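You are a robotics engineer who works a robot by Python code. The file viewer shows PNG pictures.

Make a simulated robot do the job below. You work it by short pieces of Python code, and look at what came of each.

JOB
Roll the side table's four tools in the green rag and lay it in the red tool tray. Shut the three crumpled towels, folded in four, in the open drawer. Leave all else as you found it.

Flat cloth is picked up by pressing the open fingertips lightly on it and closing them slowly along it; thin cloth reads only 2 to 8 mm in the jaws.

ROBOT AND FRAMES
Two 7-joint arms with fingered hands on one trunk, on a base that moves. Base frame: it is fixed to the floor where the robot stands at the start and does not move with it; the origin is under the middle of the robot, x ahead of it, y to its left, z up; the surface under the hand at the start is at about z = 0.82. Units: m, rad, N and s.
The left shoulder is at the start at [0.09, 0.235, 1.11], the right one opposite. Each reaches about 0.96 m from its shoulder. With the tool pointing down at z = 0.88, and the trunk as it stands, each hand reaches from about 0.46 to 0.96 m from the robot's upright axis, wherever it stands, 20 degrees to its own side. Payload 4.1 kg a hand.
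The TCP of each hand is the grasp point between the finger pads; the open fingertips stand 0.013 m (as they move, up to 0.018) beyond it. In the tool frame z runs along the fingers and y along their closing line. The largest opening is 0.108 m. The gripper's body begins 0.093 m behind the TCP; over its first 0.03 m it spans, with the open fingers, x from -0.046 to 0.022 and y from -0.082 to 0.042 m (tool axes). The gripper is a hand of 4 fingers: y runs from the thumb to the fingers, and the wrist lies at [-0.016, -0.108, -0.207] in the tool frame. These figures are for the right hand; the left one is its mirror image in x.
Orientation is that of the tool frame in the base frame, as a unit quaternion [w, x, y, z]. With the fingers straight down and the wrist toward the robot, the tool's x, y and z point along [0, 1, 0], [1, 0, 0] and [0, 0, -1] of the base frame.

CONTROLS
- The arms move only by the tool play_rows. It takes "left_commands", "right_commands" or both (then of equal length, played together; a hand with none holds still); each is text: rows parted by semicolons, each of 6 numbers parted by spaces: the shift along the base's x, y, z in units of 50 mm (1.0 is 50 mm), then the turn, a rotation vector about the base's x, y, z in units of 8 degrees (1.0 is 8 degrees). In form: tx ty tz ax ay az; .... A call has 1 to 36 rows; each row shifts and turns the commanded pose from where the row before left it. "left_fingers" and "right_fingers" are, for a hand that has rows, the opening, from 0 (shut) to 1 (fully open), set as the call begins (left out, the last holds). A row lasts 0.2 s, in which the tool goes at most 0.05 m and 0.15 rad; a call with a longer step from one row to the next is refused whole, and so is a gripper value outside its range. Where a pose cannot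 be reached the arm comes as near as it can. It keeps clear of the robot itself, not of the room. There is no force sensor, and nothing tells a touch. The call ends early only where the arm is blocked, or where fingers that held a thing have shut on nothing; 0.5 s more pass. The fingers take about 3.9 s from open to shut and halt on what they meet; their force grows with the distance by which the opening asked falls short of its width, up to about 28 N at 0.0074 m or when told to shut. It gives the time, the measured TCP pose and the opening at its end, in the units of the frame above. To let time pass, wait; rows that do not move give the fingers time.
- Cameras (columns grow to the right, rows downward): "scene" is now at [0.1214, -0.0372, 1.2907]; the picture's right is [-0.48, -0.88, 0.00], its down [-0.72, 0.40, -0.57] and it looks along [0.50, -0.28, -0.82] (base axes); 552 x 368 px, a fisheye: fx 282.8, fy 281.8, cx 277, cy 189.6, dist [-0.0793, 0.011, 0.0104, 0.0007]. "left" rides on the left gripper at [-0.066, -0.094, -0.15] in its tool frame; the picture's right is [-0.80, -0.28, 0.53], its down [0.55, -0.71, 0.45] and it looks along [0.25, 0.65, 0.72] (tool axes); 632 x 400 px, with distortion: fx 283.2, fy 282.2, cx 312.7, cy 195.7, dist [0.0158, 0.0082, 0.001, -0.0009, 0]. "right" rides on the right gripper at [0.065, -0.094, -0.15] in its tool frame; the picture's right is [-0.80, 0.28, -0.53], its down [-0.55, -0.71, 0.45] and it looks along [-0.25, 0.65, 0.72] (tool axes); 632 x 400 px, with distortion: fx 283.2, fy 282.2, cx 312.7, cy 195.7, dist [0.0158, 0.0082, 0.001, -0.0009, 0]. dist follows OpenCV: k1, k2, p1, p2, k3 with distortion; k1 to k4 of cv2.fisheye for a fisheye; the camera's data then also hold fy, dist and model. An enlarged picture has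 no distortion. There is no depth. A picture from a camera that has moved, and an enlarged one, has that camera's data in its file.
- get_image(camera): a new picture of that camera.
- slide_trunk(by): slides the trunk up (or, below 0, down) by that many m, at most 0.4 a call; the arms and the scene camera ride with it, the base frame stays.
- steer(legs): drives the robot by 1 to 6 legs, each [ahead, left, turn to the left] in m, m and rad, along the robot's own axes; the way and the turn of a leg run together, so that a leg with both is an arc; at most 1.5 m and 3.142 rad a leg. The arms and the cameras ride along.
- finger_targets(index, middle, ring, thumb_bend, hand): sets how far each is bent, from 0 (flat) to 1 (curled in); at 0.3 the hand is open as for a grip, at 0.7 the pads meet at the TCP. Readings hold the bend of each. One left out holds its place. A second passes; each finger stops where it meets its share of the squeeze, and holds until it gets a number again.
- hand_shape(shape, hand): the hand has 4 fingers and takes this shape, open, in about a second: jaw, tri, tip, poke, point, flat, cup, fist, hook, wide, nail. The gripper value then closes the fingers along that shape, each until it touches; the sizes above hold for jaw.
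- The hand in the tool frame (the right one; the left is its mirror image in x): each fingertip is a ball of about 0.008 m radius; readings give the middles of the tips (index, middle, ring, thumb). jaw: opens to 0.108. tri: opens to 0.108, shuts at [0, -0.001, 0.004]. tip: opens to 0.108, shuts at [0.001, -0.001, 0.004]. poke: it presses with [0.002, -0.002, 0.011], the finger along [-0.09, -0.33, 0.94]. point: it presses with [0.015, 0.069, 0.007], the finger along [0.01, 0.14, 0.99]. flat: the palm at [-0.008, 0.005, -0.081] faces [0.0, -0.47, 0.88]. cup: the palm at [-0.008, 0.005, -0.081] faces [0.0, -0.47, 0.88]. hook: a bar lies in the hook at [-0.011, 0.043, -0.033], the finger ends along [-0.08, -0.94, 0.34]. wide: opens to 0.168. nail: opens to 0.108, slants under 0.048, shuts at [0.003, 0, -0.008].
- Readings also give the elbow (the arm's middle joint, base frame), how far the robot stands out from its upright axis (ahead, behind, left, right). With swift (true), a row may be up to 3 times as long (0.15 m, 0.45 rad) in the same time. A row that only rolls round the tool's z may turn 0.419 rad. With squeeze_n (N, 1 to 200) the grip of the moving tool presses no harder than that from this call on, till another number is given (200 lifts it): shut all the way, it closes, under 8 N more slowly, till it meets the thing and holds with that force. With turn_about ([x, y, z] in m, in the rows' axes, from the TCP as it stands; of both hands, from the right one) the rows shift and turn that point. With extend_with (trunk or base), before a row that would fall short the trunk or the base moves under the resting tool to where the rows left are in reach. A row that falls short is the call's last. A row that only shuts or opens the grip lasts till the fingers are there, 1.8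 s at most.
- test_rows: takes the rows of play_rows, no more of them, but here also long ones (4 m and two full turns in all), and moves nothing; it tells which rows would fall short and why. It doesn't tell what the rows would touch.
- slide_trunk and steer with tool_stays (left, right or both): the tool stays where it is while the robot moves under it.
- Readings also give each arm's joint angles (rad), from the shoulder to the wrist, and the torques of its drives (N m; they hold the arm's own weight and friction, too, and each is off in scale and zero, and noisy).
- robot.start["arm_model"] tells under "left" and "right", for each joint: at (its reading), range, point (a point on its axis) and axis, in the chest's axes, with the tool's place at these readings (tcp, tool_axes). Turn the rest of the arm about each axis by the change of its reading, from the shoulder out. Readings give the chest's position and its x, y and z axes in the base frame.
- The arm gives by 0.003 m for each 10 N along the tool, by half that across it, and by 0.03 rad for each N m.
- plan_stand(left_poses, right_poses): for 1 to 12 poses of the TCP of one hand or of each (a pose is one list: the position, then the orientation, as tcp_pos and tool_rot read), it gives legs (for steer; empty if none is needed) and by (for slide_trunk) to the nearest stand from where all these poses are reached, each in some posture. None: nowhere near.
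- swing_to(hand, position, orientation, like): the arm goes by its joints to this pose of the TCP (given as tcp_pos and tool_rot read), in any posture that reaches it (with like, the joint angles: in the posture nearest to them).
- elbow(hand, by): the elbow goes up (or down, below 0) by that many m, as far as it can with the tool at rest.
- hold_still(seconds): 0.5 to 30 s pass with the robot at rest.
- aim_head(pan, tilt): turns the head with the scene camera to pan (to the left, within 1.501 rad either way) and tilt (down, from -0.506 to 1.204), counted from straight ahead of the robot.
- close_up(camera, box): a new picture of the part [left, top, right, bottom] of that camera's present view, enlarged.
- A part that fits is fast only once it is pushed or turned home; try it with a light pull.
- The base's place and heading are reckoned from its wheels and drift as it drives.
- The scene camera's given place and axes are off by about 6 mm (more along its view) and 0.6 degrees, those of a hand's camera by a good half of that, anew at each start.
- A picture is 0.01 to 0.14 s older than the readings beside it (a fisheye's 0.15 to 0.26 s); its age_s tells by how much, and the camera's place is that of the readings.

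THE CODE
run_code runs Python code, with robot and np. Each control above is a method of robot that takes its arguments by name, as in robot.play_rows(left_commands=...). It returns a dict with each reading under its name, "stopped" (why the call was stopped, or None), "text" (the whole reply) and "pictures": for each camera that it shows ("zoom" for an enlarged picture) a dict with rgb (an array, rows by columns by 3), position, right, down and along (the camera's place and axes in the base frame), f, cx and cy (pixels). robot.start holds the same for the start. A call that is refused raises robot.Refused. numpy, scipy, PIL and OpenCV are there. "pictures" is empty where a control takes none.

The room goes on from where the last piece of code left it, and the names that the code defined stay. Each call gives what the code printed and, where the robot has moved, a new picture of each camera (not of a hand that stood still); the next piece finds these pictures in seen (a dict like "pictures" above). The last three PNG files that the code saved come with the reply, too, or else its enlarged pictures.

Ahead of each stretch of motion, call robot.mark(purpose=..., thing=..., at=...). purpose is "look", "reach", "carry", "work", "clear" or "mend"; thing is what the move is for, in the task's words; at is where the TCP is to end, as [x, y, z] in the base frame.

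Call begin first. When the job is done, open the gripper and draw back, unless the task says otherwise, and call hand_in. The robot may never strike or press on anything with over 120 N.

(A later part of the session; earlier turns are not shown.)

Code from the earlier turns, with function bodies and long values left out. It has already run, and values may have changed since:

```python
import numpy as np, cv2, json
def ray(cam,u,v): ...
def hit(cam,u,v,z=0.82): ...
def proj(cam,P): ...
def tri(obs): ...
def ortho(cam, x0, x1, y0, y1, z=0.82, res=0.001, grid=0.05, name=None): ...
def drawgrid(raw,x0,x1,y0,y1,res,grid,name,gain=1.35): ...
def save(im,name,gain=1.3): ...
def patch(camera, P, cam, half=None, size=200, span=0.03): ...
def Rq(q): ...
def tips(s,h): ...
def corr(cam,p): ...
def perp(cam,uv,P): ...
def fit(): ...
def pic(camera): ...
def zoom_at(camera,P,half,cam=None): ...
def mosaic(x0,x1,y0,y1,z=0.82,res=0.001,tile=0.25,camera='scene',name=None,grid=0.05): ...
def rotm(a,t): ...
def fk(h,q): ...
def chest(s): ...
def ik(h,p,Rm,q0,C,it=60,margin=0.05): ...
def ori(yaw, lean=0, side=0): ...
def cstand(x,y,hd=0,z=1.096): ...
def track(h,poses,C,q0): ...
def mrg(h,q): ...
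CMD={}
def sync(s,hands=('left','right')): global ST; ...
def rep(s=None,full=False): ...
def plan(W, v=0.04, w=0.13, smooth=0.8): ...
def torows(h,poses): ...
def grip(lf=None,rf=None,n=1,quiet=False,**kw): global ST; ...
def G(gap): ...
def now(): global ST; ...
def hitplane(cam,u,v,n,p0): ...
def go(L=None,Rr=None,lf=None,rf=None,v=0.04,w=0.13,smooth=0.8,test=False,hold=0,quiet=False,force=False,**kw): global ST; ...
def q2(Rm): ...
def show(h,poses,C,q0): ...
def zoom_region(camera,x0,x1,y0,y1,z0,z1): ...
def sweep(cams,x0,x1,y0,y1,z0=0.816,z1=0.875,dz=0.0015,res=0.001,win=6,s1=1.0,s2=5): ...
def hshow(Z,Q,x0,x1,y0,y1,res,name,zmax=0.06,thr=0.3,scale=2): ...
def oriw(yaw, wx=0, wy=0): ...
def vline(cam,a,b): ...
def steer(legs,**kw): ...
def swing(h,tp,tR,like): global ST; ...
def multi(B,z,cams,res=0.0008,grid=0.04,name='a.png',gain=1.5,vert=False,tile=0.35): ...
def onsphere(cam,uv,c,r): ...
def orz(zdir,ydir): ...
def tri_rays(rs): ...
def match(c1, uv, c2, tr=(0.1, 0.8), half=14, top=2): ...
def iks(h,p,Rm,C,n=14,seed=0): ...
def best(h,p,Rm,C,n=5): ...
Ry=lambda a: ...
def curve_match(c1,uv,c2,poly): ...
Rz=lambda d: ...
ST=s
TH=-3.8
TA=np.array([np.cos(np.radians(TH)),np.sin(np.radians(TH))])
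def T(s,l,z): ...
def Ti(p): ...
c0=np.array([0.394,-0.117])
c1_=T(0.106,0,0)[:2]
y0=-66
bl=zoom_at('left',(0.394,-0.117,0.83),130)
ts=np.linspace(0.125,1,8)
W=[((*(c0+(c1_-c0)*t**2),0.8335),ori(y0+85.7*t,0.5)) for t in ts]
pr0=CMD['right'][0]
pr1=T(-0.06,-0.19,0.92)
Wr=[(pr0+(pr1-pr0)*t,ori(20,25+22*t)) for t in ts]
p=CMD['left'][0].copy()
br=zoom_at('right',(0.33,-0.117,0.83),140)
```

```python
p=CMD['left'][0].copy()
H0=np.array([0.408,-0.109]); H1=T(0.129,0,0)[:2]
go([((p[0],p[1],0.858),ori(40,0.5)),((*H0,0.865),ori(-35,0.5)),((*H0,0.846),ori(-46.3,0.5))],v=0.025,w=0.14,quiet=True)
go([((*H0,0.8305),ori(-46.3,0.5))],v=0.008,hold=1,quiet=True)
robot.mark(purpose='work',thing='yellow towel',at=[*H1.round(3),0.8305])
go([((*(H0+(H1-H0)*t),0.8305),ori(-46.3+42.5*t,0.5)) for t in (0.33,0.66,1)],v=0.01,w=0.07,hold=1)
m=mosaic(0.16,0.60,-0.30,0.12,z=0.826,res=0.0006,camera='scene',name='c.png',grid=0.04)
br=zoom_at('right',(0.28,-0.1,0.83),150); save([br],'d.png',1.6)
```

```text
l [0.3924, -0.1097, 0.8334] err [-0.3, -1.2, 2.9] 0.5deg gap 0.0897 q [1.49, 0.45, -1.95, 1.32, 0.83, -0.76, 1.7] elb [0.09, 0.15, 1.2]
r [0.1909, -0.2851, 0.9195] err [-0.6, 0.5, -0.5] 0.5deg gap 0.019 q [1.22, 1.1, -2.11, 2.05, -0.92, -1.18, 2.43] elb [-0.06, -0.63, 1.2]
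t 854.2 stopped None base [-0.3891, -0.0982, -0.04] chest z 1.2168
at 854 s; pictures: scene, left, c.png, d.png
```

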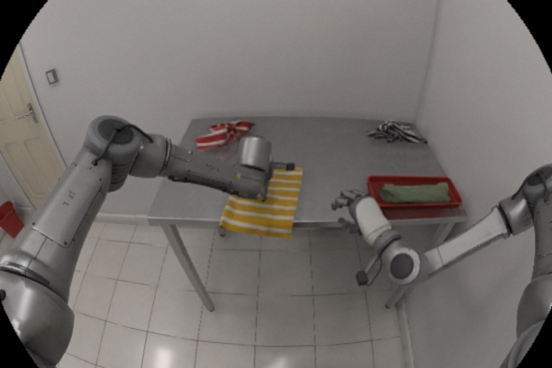

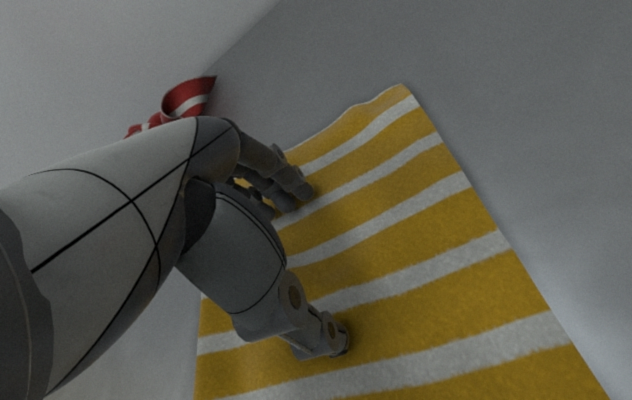

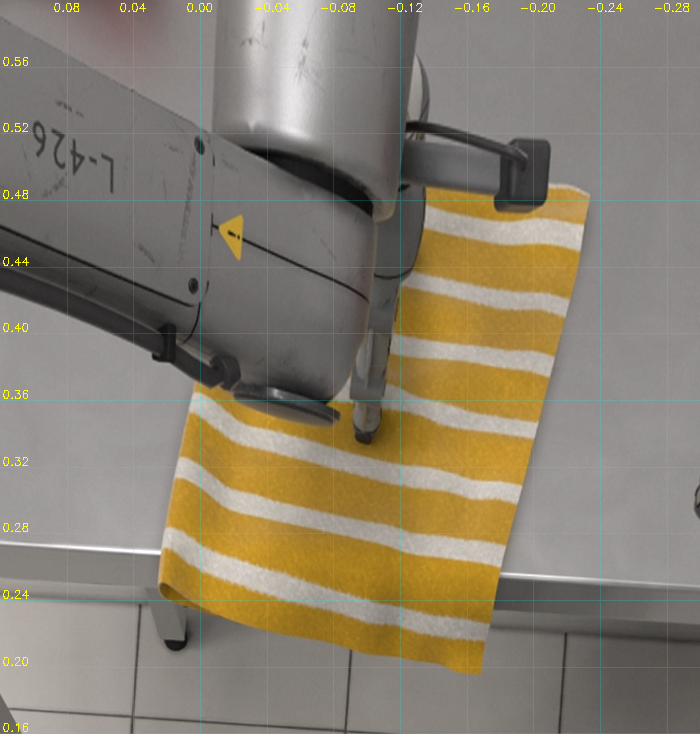

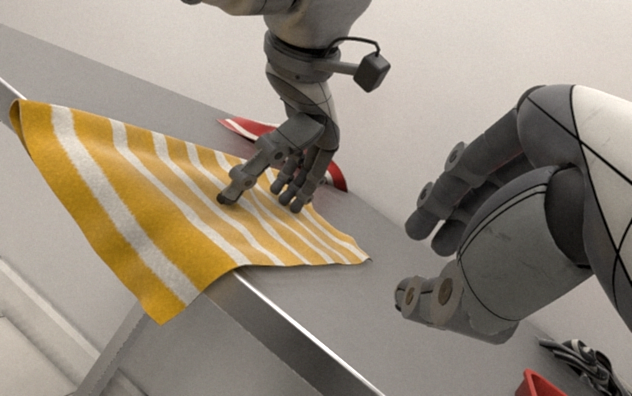

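```python
go([((0.406,-0.110,0.8305),ori(5.5,0.5))],v=0.008,w=0.05,hold=1,quiet=True)
robot.mark(purpose='reach',thing='yellow towel',at=T(-0.024,0.075,0.826).round(3).tolist())
L=[((0.40,-0.108,0.865),ori(3,4)),((0.31,-0.04,0.915),ori(-10,25)),(T(-0.05,0.10,0.90),ori(TH-18,52)),(T(-0.095,0.095,0.85),ori(TH-20,72))]
Rr=[(T(-0.06,-0.19,0.92),ori(20,47)),(T(-0.07,-0.17,0.91),ori(19,52)),(T(-0.09,-0.13,0.88),ori(TH+20,62)),(T(-0.095,-0.10,0.85),ori(TH+20,72))]
go(L,Rr,lf=G(0.05),rf=G(0.05),v=0.03,w=0.13,test=True)
```

```text
14 rows: every row is in reach
at 856 s; pictures: scene, left
```

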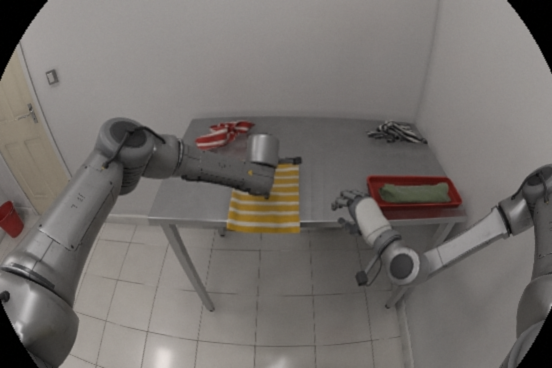

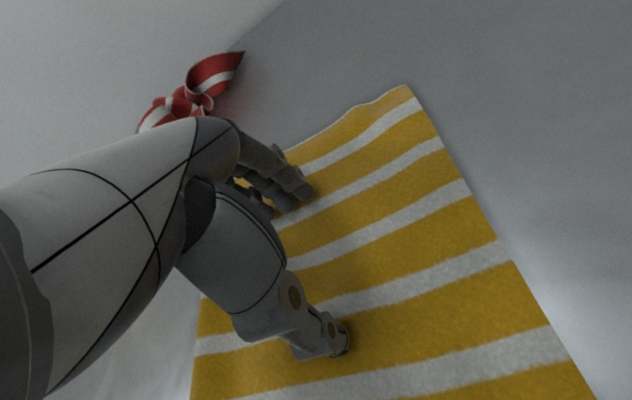

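```python
go(L,Rr,lf=G(0.05),rf=G(0.05),v=0.03,w=0.13,hold=1)
a1=zoom_at('scene',T(0.0,0,0.83),50)
bl=zoom_at('left',T(-0.03,0.03,0.82),120); br=zoom_at('right',T(-0.03,-0.03,0.82),120); save([bl,br],'d.png',1.6); save(a1,'c.png',1.5)
```

```text
l [0.1751, 0.0009, 0.8505] err [-0.4, -0.2, 0.5] 0.2deg gap 0.0498 q [0.91, 0.79, -2.04, 1.63, -1.29, -1.61, 2.55] elb [-0.02, 0.34, 1.06]
r [0.1621, -0.1929, 0.8498] err [-0.5, 0.6, -0.2] 0.1deg gap 0.0467 q [0.92, 0.65, -2.04, 1.64, -1.2, -1.68, 2.41] elb [-0.04, -0.52, 1.03]
t 859.8 stopped None base [-0.3891, -0.0982, -0.04] chest z 1.2165
at 860 s; pictures: scene, right, left, d.png, c.png
```

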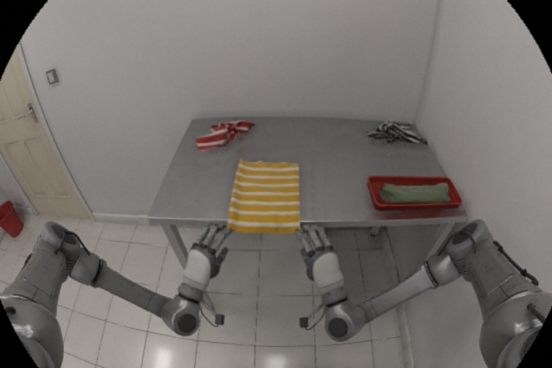

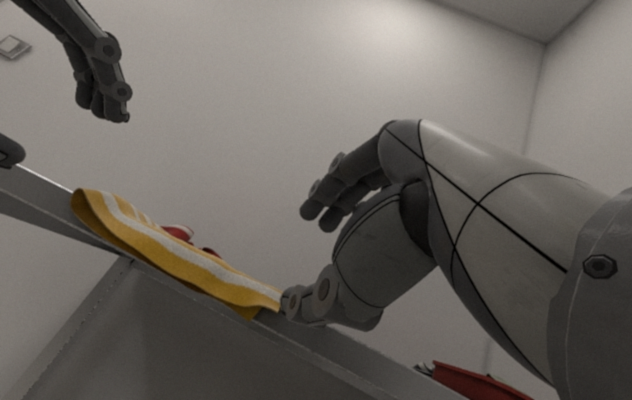

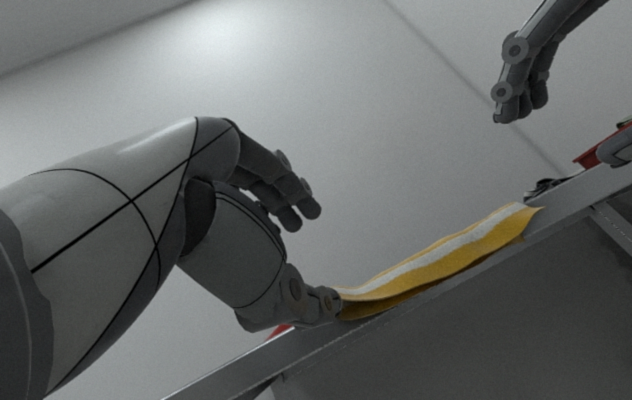

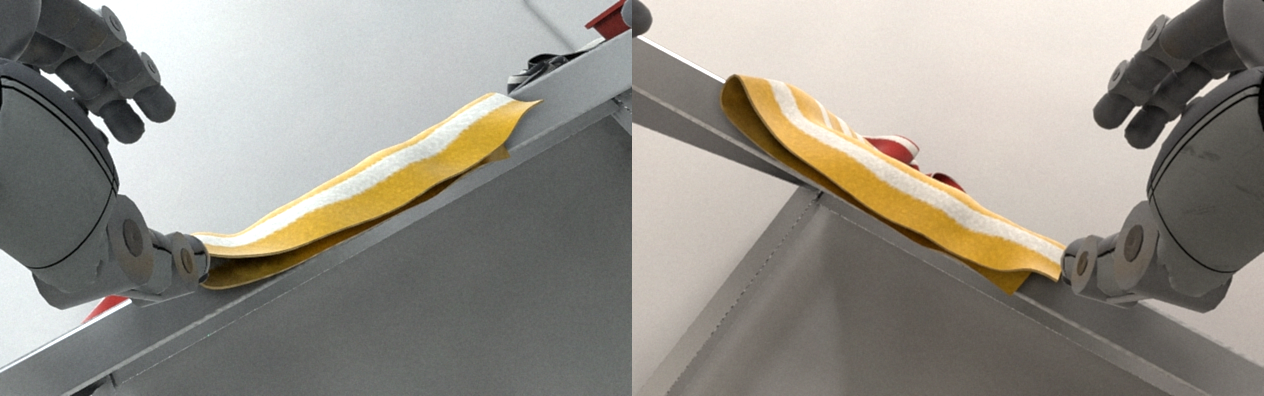

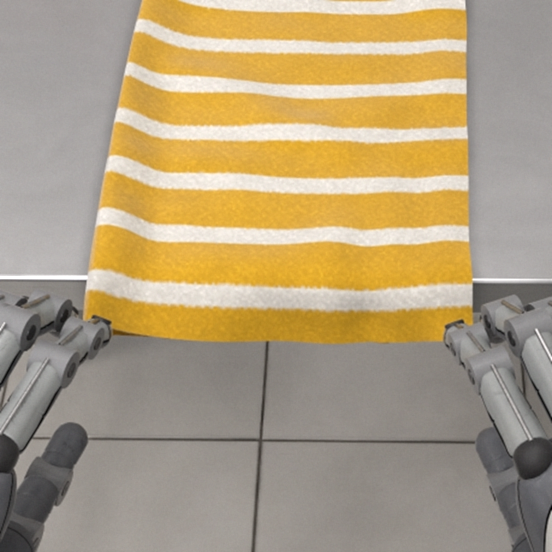

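```python
o=632
r=tri([(bl,541,100),(br,1059-o,280)]); print('top R',Ti(r[0]),r[1])
r=tri([(bl,510,156),(br,1013-o,293)]); print('bot R',Ti(r[0]),r[1])
top=[(738-o,76),(755-o,108),(785-o,148),(830-o,178),(870-o,208),(920-o,232),(965-o,260),(1000-o,269),(1030-o,269),(1059-o,280)]
for uv in [(215,256),(250,256),(300,243),(380,215),(430,187),(500,145)]:
    r=curve_match(bl,uv,br,top); print('top',uv,Ti(r[0]),r[1])
bot=[(725-o,85),(724-o,105),(745-o,135),(790-o,168),(850-o,207),(900-o,237),(940-o,250)]
for uv in [(210,288),(240,287),(290,270),(340,246),(400,212)]:
    r=curve_match(bl,uv,br,bot); print('bot',uv,Ti(r[0]),r[1])
print('table edge',Ti(hit(a1,20,277,0.82)),Ti(hit(a1,530,281,0.82)))
print('sides',Ti(hit(a1,88,275,0.826)),Ti(hit(a1,471,280,0.824)))
print([Ti(t) for t in tips(ST,'left')],[Ti(t) for t in tips(ST,'right')])
```

```text
top R [-0.0292 -0.099   0.8113] [0.0001, 0.0001]
bot R [-0.0056 -0.0804  0.7948] [0.0007, 0.0007]
top (215, 256) [-0.03    0.0892  0.819 ] [0.0001, 0.0001]
top (250, 256) [-0.0269  0.0734  0.812 ] [0.0001, 0.0001]
top (300, 243) [-0.0394  0.0505  0.806 ] [0.0001, 0.0001]
top (380, 215) [-0.0223  0.0045  0.8   ] [0.0, 0.0]
top (430, 187) [-0.0606 -0.008   0.801 ] [0.0, 0.0]
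top (500, 145) [-0.105 -0.018  0.804] [0.0, 0.0]
bot (210, 288) [-0.0185  0.098   0.808 ] [0.0, 0.0]
bot (240, 287) [-0.0116  0.0844  0.801 ] [0.0, 0.0]
bot (290, 270) [0.0104 0.0548 0.796 ] [0.0, 0.0]
bot (340, 246) [-0.0068  0.0276  0.796 ] [0.0, 0.0]
bot (400, 212) [-0.0587  0.0091  0.798 ] [0.0, 0.0]
table edge [8.000e-04 1.418e-01 8.200e-01] [ 0.001  -0.1295  0.82  ]
sides [-0.0025  0.1043  0.826 ] [-0.002  -0.0979  0.824 ]
[array([-0.085 ,  0.0828,  0.8804]), array([-0.0776,  0.0994,  0.8799]), array([-0.0753,  0.1159,  0.8826]), array([-0.1009,  0.1011,  0.8167])] [array([-0.0842, -0.0875,  0.8789]), array([-0.0785, -0.1035,  0.8802]), array([-0.0762, -0.1214,  0.8811]), array([-0.1013, -0.1043,  0.8174])]
at 860 s; pictures: none, as the robot has not moved
```

```python
n3=np.array([*TA,0]); 
zl_=zoom_at('left',T(0,0.13,0.79),70); zl2=zoom_at('left',T(0,-0.09,0.80),55); zr_=zoom_at('right',T(0,-0.07,0.80),55); zr2=zoom_at('right',T(0,0.09,0.80),55)
def ovl(c,pts,col=(0,255,255)):
    im=np.clip(c['rgb'].astype(float)*1.9,0,255).astype(np.uint8).copy()
    for p in pts:
        u,v=proj(c,p)[0]; cv2.circle(im,(int(round(u)),int(round(v))),2,col,-1)
    return im
pts=[T(0,l,z) for l in np.arange(-0.2,0.25,0.02) for z in (0.82,0.80,0.78)]
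save([ovl(zl_,pts),ovl(zl2,pts)],'c.png',1); save([ovl(zr2,pts),ovl(zr_,pts)],'d.png',1)
```

```text
at 860 s; pictures: c.png, d.png
```

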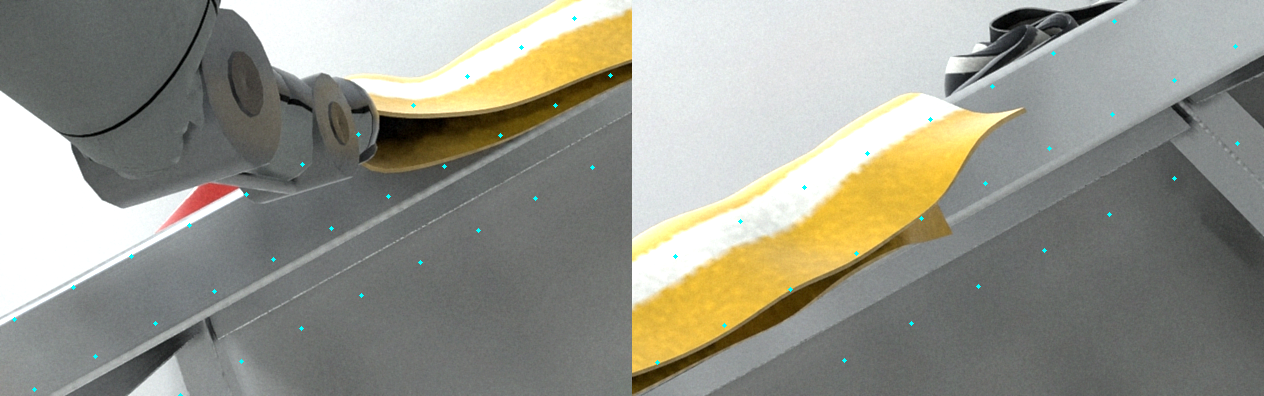

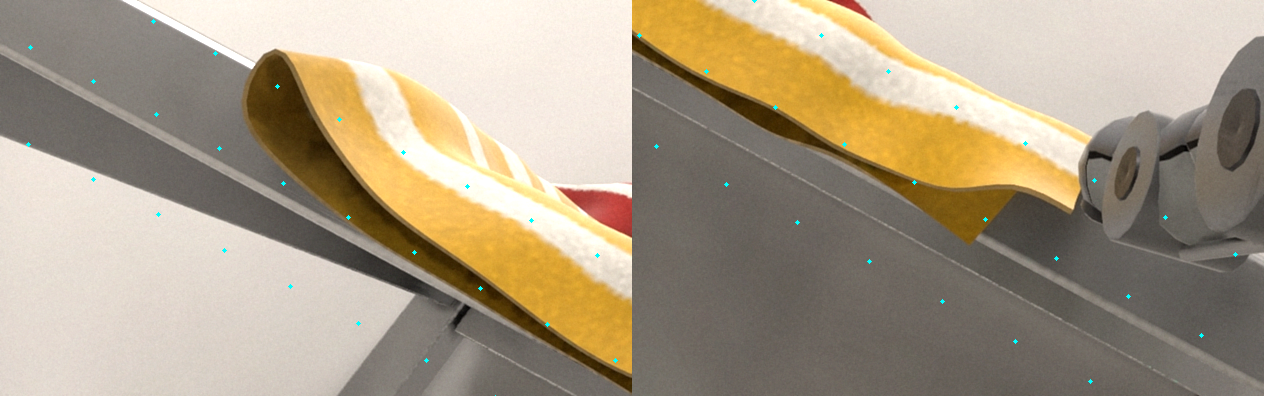

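```python
RL=ori(TH-19,88); RR=ori(TH+19,88)
L=[(T(-0.07,0.082,0.818),RL),(T(0.006,0.076,0.814),RL)]
Rr=[(T(-0.07,-0.07,0.812),RR),(T(0.006,-0.062,0.808),RR)]
C=chest(ST)
show('left',L,C,np.array(ST['left_joint angles'])); show('right',Rr,C,np.array(ST['right_joint angles']))
go(L,Rr,v=0.02,test=True)
for nm,(p,Rm),sg in (('l',L[1],-1),('r',Rr[1],1)):
    for g in (0.03,):
        h=g/2+0.008
        print(nm,[Ti(p+Rm@np.array([sg*a,b,c])) for a,b,c in [(0.009,h,0.004),(-0.01,h,0.004),(-0.028,h,0),(0,-h,0.003)]])
```

```text
l [ 0.2  -0.01  0.82] err 0.000 [ 0.75  0.58 -1.87  1.17 -1.47 -1.72  2.72] elb [-0.04  0.28  0.98]
l [ 0.28 -0.02  0.81] err 0.000 [ 0.77  0.49 -1.77  0.91 -1.47 -1.59  2.89] elb [-0.03  0.25  0.97]
r [ 0.19 -0.17  0.81] err 0.000 [ 0.76  0.43 -1.88  1.11 -1.39 -1.74  2.61] elb [-0.06 -0.45  0.96]
r [ 0.27 -0.16  0.81] err 0.000 [ 0.78  0.34 -1.78  0.84 -1.4  -1.6   2.78] elb [-0.05 -0.42  0.95]
9 rows: every row is in reach
l [array([0.0076, 0.0659, 0.8368]), array([0.0138, 0.0839, 0.8368]), array([0.0159, 0.1022, 0.837 ]), array([0.0081, 0.0753, 0.7909])]
r [array([ 0.0076, -0.0519,  0.8308]), array([ 0.0138, -0.0699,  0.8308]), array([ 0.0159, -0.0882,  0.831 ]), array([ 0.0081, -0.0613,  0.7849])]
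at 860 s; pictures: scene
```

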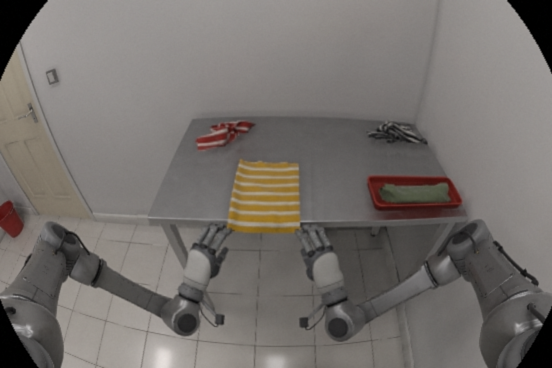

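```python
robot.mark(purpose='reach',thing='yellow towel',at=T(0.006,0.076,0.814).round(3).tolist())
go(L,Rr,lf=G(0.064),rf=G(0.05),v=0.02,hold=1)
print([Ti(t) for t in tips(ST,'left')],[Ti(t) for t in tips(ST,'right')])
a1=zoom_at('scene',T(0.0,0,0.83),50)
bl=zoom_at('left',T(-0.01,0.0,0.81),130); br=zoom_at('right',T(-0.01,0.0,0.81),130); save([bl,br],'d.png',1.7); save(a1,'c.png',1.5)
```

```text
l [0.2749, -0.0252, 0.8138] err [-0.1, -0.6, -0.2] 0.3deg gap 0.0619 q [0.81, 0.49, -1.86, 0.93, -1.4, -1.65, 2.88] elb [-0.02, 0.24, 0.98]
r [0.266, -0.162, 0.8079] err [0.1, 0.3, -0.1] 0.2deg gap 0.0467 q [0.79, 0.35, -1.82, 0.87, -1.37, -1.62, 2.77] elb [-0.05, -0.42, 0.96]
t 861.8 stopped None base [-0.3891, -0.0982, -0.04] chest z 1.2164
[array([0.0084, 0.0665, 0.8534]), array([0.0149, 0.0822, 0.8523]), array([0.017 , 0.1005, 0.8546]), array([0.0092, 0.0785, 0.7749])] [array([ 0.0095, -0.0527,  0.8399]), array([ 0.0147, -0.0689,  0.8411]), array([ 0.0165, -0.0869,  0.8409]), array([ 0.0089, -0.0635,  0.7748])]
at 862 s; pictures: scene, right, left, d.png, c.png
```

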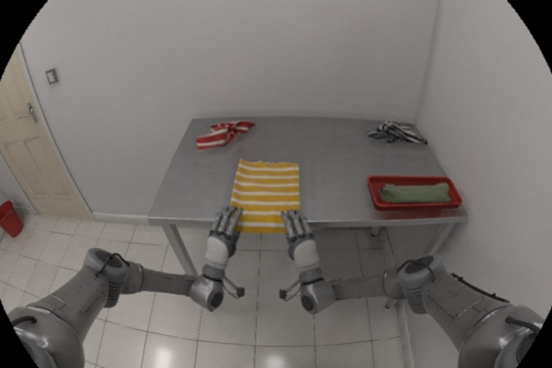

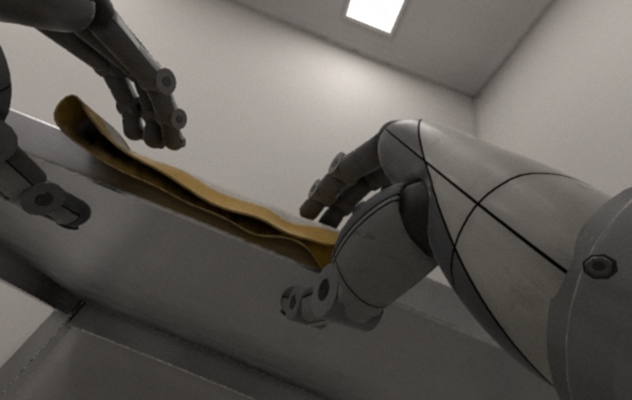

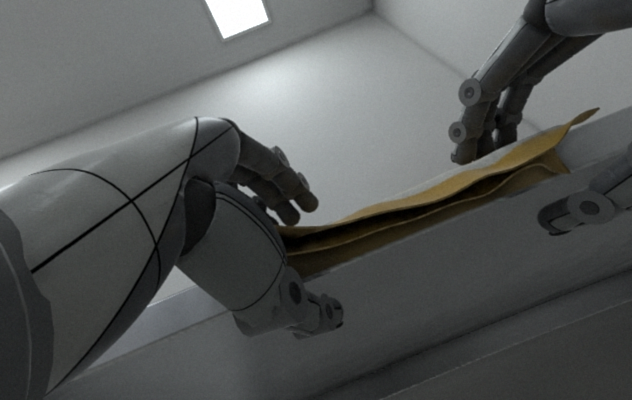

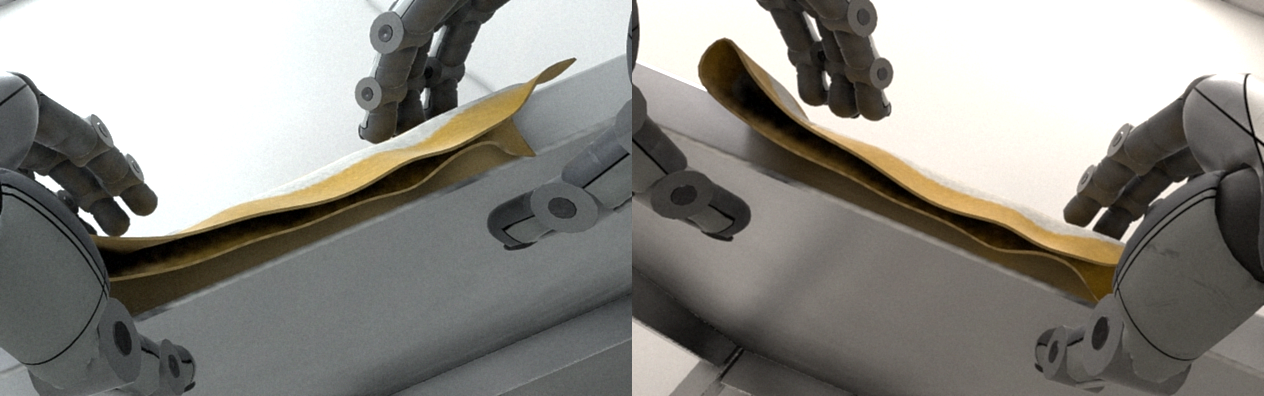

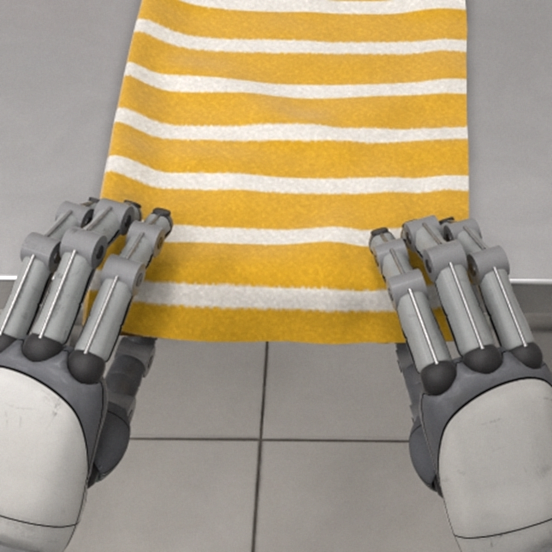

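```python
robot.mark(purpose='work',thing='yellow towel',at=T(-0.016,0.076,0.806).round(3).tolist())
go([(T(0.006,0.076,0.8055),RL)],[(T(0.006,-0.062,0.8055),RR)],lf=G(0.03),rf=G(0.03),v=0.003,hold=4,quiet=True)
print([Ti(t) for t in tips(ST,'left')],[Ti(t) for t in tips(ST,'right')])
go([(T(-0.016,0.076,0.8055),RL)],[(T(-0.016,-0.062,0.8055),RR)],v=0.006,hold=1)
print([Ti(t) for t in tips(ST,'left')],[Ti(t) for t in tips(ST,'right')])
a1=zoom_at('scene',T(0.0,0,0.83),50)
bl=zoom_at('left',T(-0.01,0.0,0.81),130); br=zoom_at('right',T(-0.01,0.0,0.81),130); save([bl,br],'d.png',1.7); save(a1,'c.png',1.5)
```

```text
[array([0.0067, 0.0658, 0.8295]), array([0.0139, 0.0841, 0.8294]), array([0.0157, 0.101 , 0.8291]), array([0.0078, 0.0753, 0.7828])] [array([ 0.0077, -0.051 ,  0.829 ]), array([ 0.0143, -0.0686,  0.8285]), array([ 0.0149, -0.0864,  0.829 ]), array([ 0.009 , -0.0618,  0.7829])]
l [0.253, -0.0235, 0.8056] err [-0.1, -0.4, 0.1] 0.2deg gap 0.0304 q [0.8, 0.5, -1.89, 0.96, -1.39, -1.69, 2.85] elb [-0.03, 0.25, 0.98]
r [0.2434, -0.1602, 0.8048] err [-0.5, 0.6, -0.7] 0.2deg gap 0.0285 q [0.77, 0.37, -1.82, 0.93, -1.39, -1.65, 2.72] elb [-0.06, -0.43, 0.95]
t 867.0 stopped None base [-0.3891, -0.0982, -0.04] chest z 1.2162
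[array([-0.015 ,  0.0657,  0.8288]), array([-0.0077,  0.084 ,  0.8287]), array([-0.0059,  0.1015,  0.8301]), array([-0.0138,  0.0752,  0.7821])] [array([-0.0144, -0.051 ,  0.8269]), array([-0.0084, -0.0697,  0.8272]), array([-0.0073, -0.0864,  0.8281]), array([-0.0133, -0.0618,  0.782 ])]
at 867 s; pictures: scene, right, left, d.png, c.png
```

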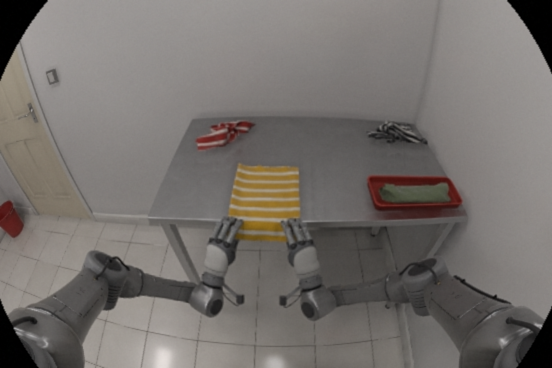

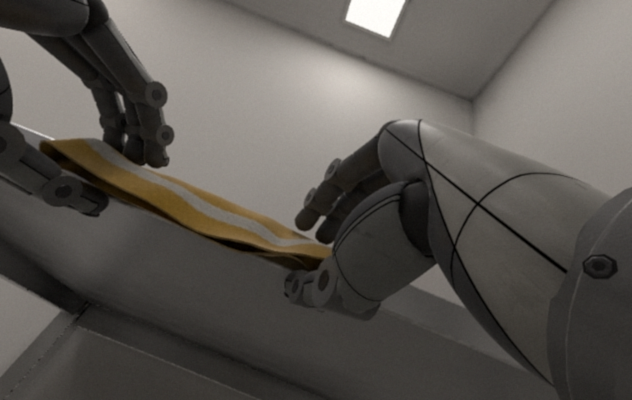

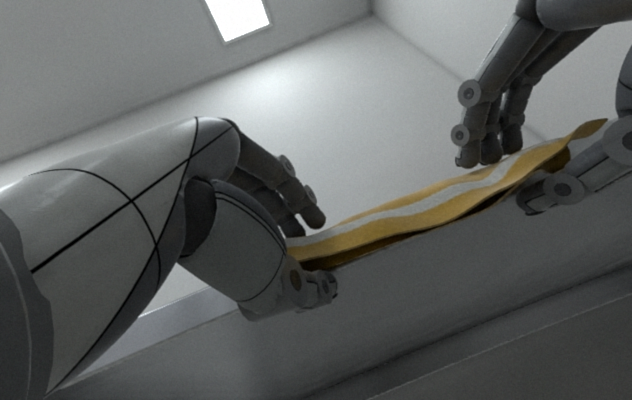

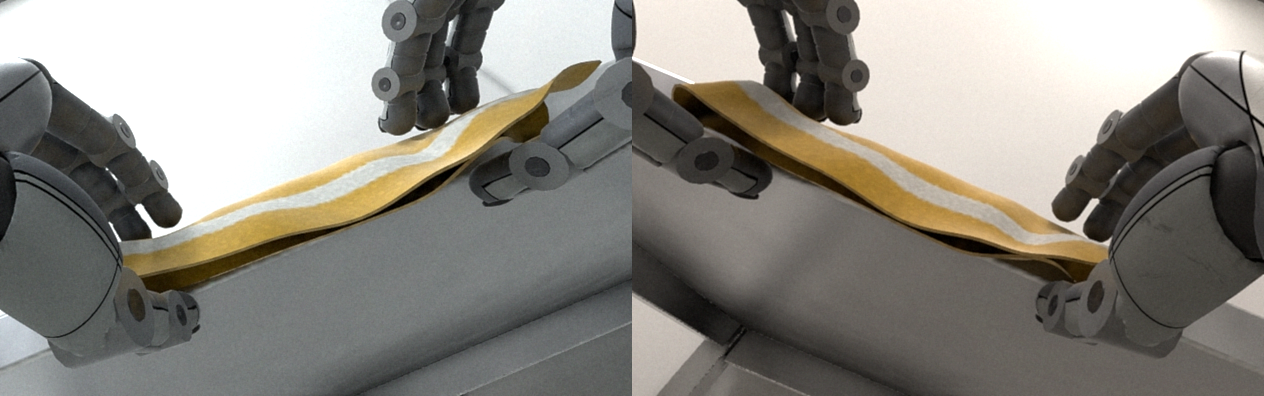

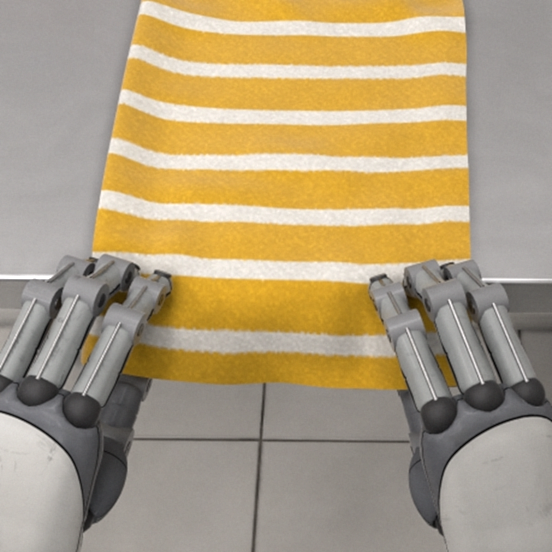

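```python
go([(T(-0.021,0.076,0.818),RL),(T(-0.031,0.076,0.826),RL)],[(T(-0.021,-0.062,0.818),RR),(T(-0.031,-0.062,0.826),RR)],v=0.008,quiet=True)
grip(lf=0,rf=0,squeeze_n=15)
a1=zoom_at('scene',T(0.0,0,0.83),50)
bl=zoom_at('left',T(-0.03,0.0,0.82),130); br=zoom_at('right',T(-0.03,0.0,0.82),130); save([bl,br],'d.png',1.7); save(a1,'c.png',1.5)
```

```text
l [0.2379, -0.0227, 0.8262] err [-0.2, -0.6, 0.2] 0.2deg gap 0.0 q [0.81, 0.56, -1.89, 1.11, -1.4, -1.7, 2.77] elb [-0.02, 0.27, 0.99]
   tips [[-0.012, 0.0044, 0.0041], [0.0099, 0.0034, 0.0043], [0.027, 0.0009, 0.0011], [-0.0011, -0.0084, 0.004]] bend [0.69, 0.7, 0.71, 0.7] tq [20.49, 5.76, 3.94, 3.73, 0.35, -0.93, 0.06]
r [0.2288, -0.1591, 0.8255] err [-0.2, 0.7, -0.5] 0.2deg gap 0.0 q [0.8, 0.42, -1.84, 1.08, -1.38, -1.68, 2.63] elb [-0.05, -0.45, 0.97]
   tips [[0.0091, 0.0025, 0.0037], [-0.0099, 0.0029, 0.0055], [-0.0268, 0.0008, 0.0009], [0.0006, -0.0108, 0.0032]] bend [0.7, 0.71, 0.71, 0.7] tq [17.41, 4.68, 5.29, 2.13, 0.0, -1.0, 0.13]
t 870.9 stopped None base [-0.3891, -0.0982, -0.04] chest z 1.2159
at 871 s; pictures: scene, right, left, d.png, c.png
```

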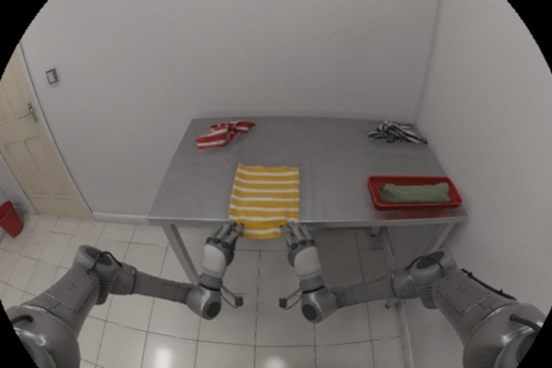

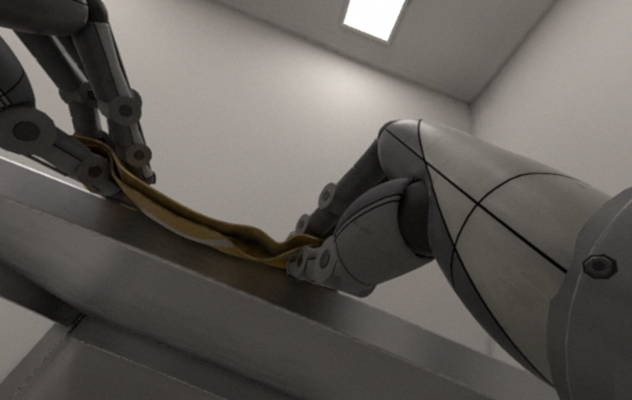

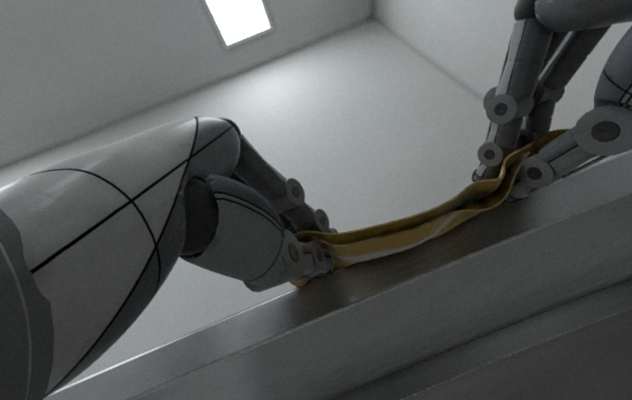

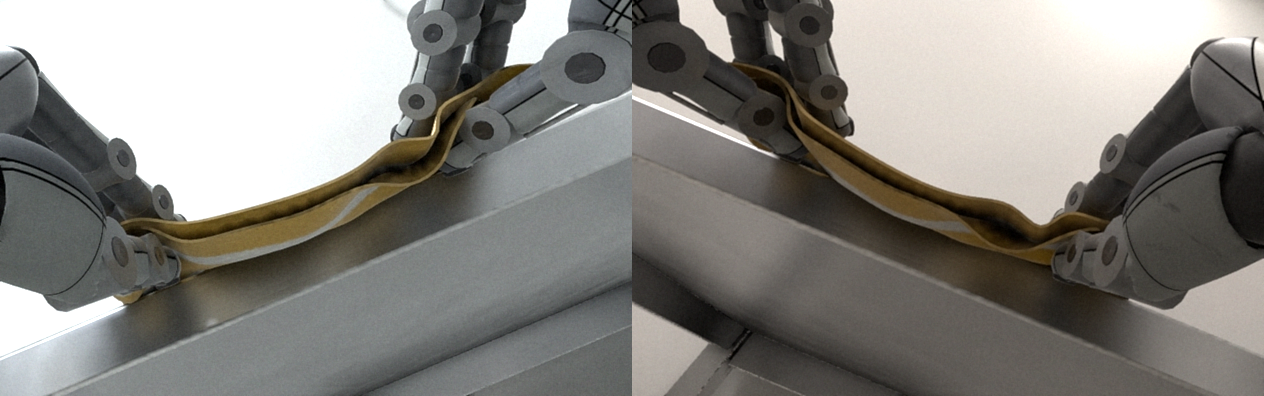

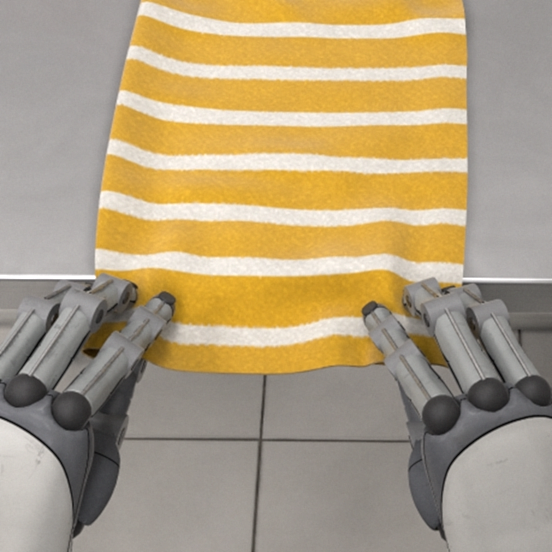

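```python
robot.mark(purpose='work',thing='yellow towel',at=T(-0.07,0.076,1.03).round(3).tolist())
P=[(-0.04,0.88,75),(-0.055,0.96,52),(-0.068,1.04,34),(-0.075,1.095,24),(-0.072,1.03,22)]
L=[(T(s_,0.078,z),ori(TH-19,l)) for s_,z,l in P]; Rr=[(T(s_,-0.064,z),ori(TH+19,l)) for s_,z,l in P]
go(L,Rr,v=0.03,w=0.12,smooth=0.5,hold=2)
a1=zoom_at('scene',T(-0.06,0,0.9),70)
bl=zoom_at('left',T(-0.06,0.0,0.92),150); br=zoom_at('right',T(-0.06,0.0,0.92),150); save([bl,br],'d.png',1.7); save(a1,'c.png',1.5)
```

```text
l [0.1949, -0.0194, 1.0305] err [-2.4, -2.0, 0.5] 0.5deg gap 0.0 q [1.58, 1.16, -1.92, 2.4, 0.08, -1.02, 1.91] elb [-0.01, 0.38, 1.31]
r [0.186, -0.1568, 1.03] err [-1.9, 2.3, 0.0] 0.4deg gap 0.0 q [1.37, 0.92, -1.59, 2.38, 0.23, -1.34, 1.75] elb [0.01, -0.56, 1.23]
t 874.7 stopped None base [-0.3891, -0.0982, -0.04] chest z 1.2153
at 875 s; pictures: scene, right, left, d.png, c.png
```

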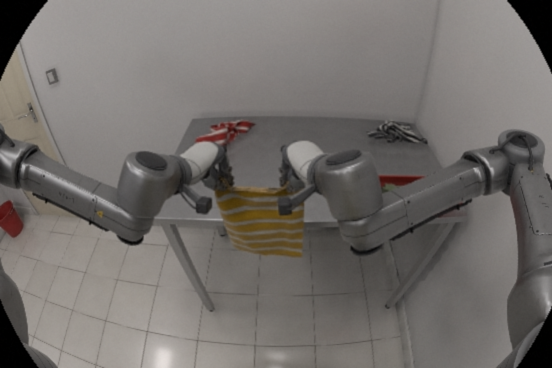

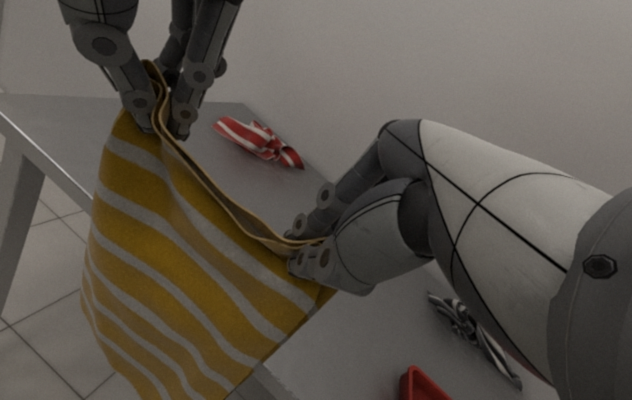

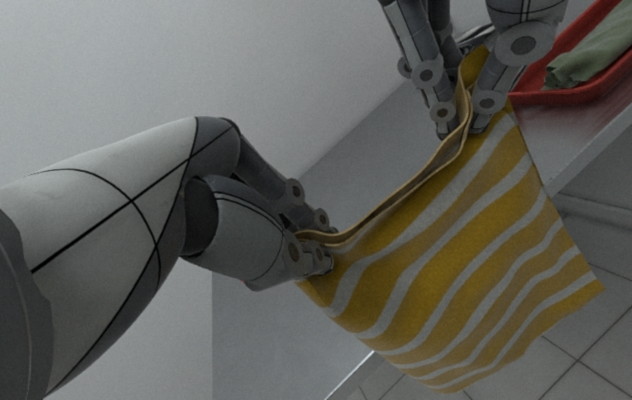

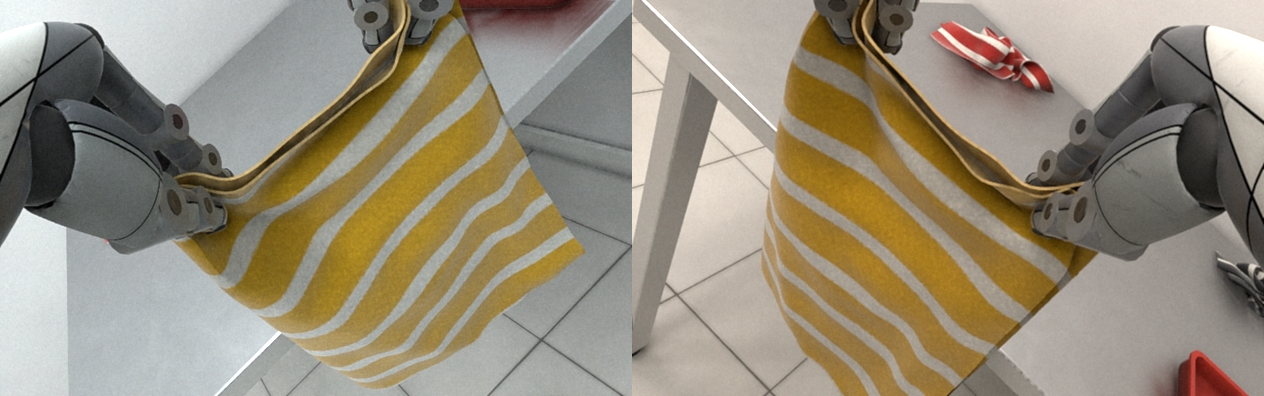

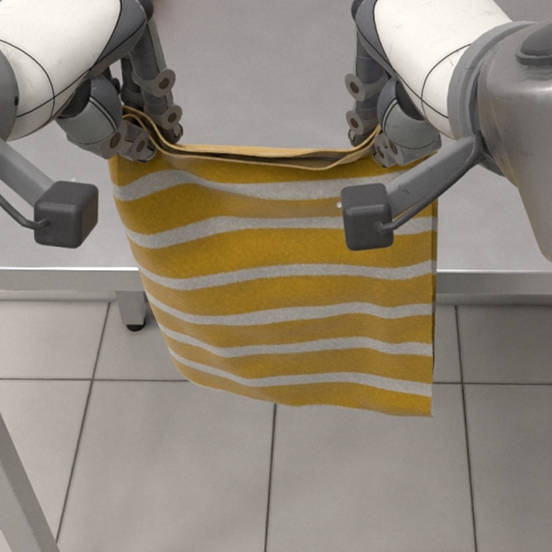

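```python
P=[(0.0,1.03,25),(0.07,1.01,28),(0.125,0.972,32),(0.152,0.94,35)]
L=[(T(s_,0.080,z),ori(TH-19,l)) for s_,z,l in P]; Rr=[(T(s_,-0.066,z),ori(TH+19,l)) for s_,z,l in P]
go(L,Rr,v=0.025,w=0.12,hold=2)
a1=zoom_at('scene',T(0.04,0,0.84),50)
bl=zoom_at('left',T(0.04,0.0,0.83),150); br=zoom_at('right',T(0.04,0.0,0.83),150); save([bl,br],'d.png',1.7); save(a1,'c.png',1.5)
```

```text
l [0.4193, -0.0339, 0.9405] err [-1.7, -3.7, 0.5] 0.6deg gap 0.0 q [1.23, 0.84, -1.66, 1.49, -0.37, -0.55, 2.08] elb [0.04, 0.32, 1.17]
r [0.4106, -0.1733, 0.9406] err [-0.7, 2.6, 0.6] 0.2deg gap 0.0 q [1.15, 0.7, -1.5, 1.51, -0.2, -0.73, 1.81] elb [0.02, -0.51, 1.12]
t 881.2 stopped None base [-0.3891, -0.0982, -0.04] chest z 1.2164
at 881 s; pictures: scene, right, left, d.png, c.png
```

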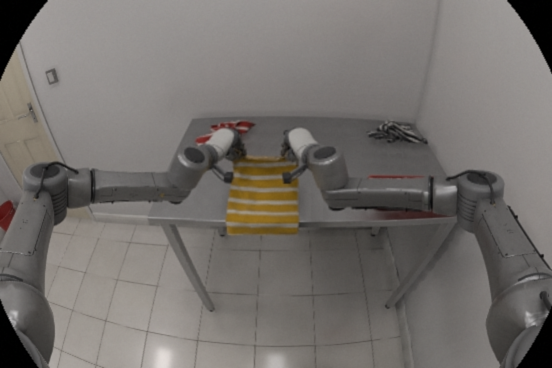

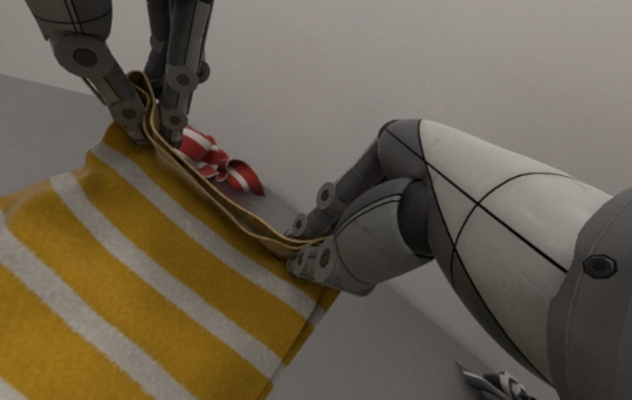

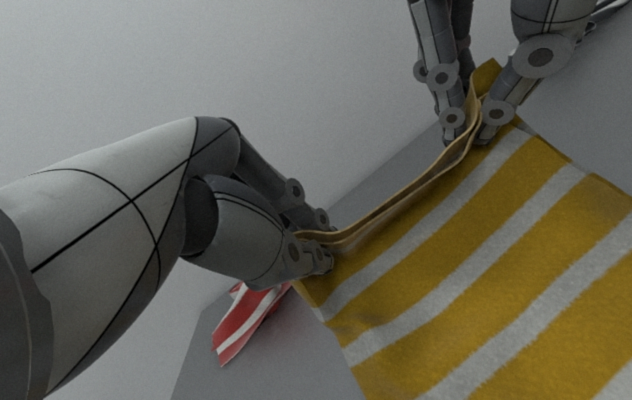

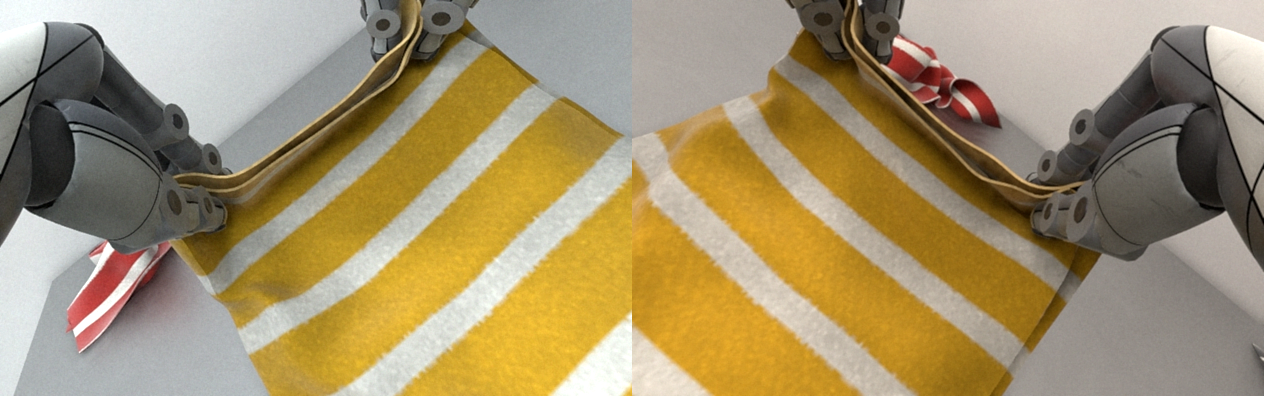

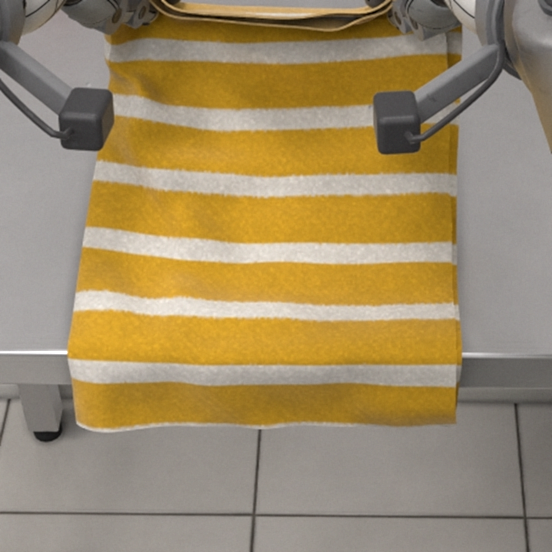

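```python
P=[(0.11,0.937,38),(0.06,0.925,43),(0.02,0.893,50),(0.0,0.864,54),(-0.007,0.85,55)]
L=[(T(s_,0.077,z),ori(TH-19,l)) for s_,z,l in P]; Rr=[(T(s_,-0.061,z),ori(TH+19,l)) for s_,z,l in P]
go(L,Rr,v=0.022,w=0.12,hold=1)
a1=zoom_at('scene',T(0.04,0,0.84),50)
bl=zoom_at('left',T(0.0,0.0,0.83),150); br=zoom_at('right',T(0.0,0.0,0.83),150); save([bl,br],'d.png',1.7); save(a1,'c.png',1.5)
```

```text
l [0.262, -0.0232, 0.8501] err [-0.1, -0.5, 0.1] 0.2deg gap 0.0 q [0.8, 0.84, -1.6, 1.65, -1.13, -1.02, 2.36] elb [-0.04, 0.36, 1.04]
r [0.2528, -0.16, 0.8491] err [-0.2, 0.4, -0.9] 0.4deg gap 0.0 q [0.76, 0.66, -1.53, 1.63, -1.02, -1.09, 2.14] elb [-0.07, -0.53, 1.0]
t 884.1 stopped None base [-0.3891, -0.0982, -0.04] chest z 1.2158
at 884 s; pictures: scene, right, left, d.png, c.png
```

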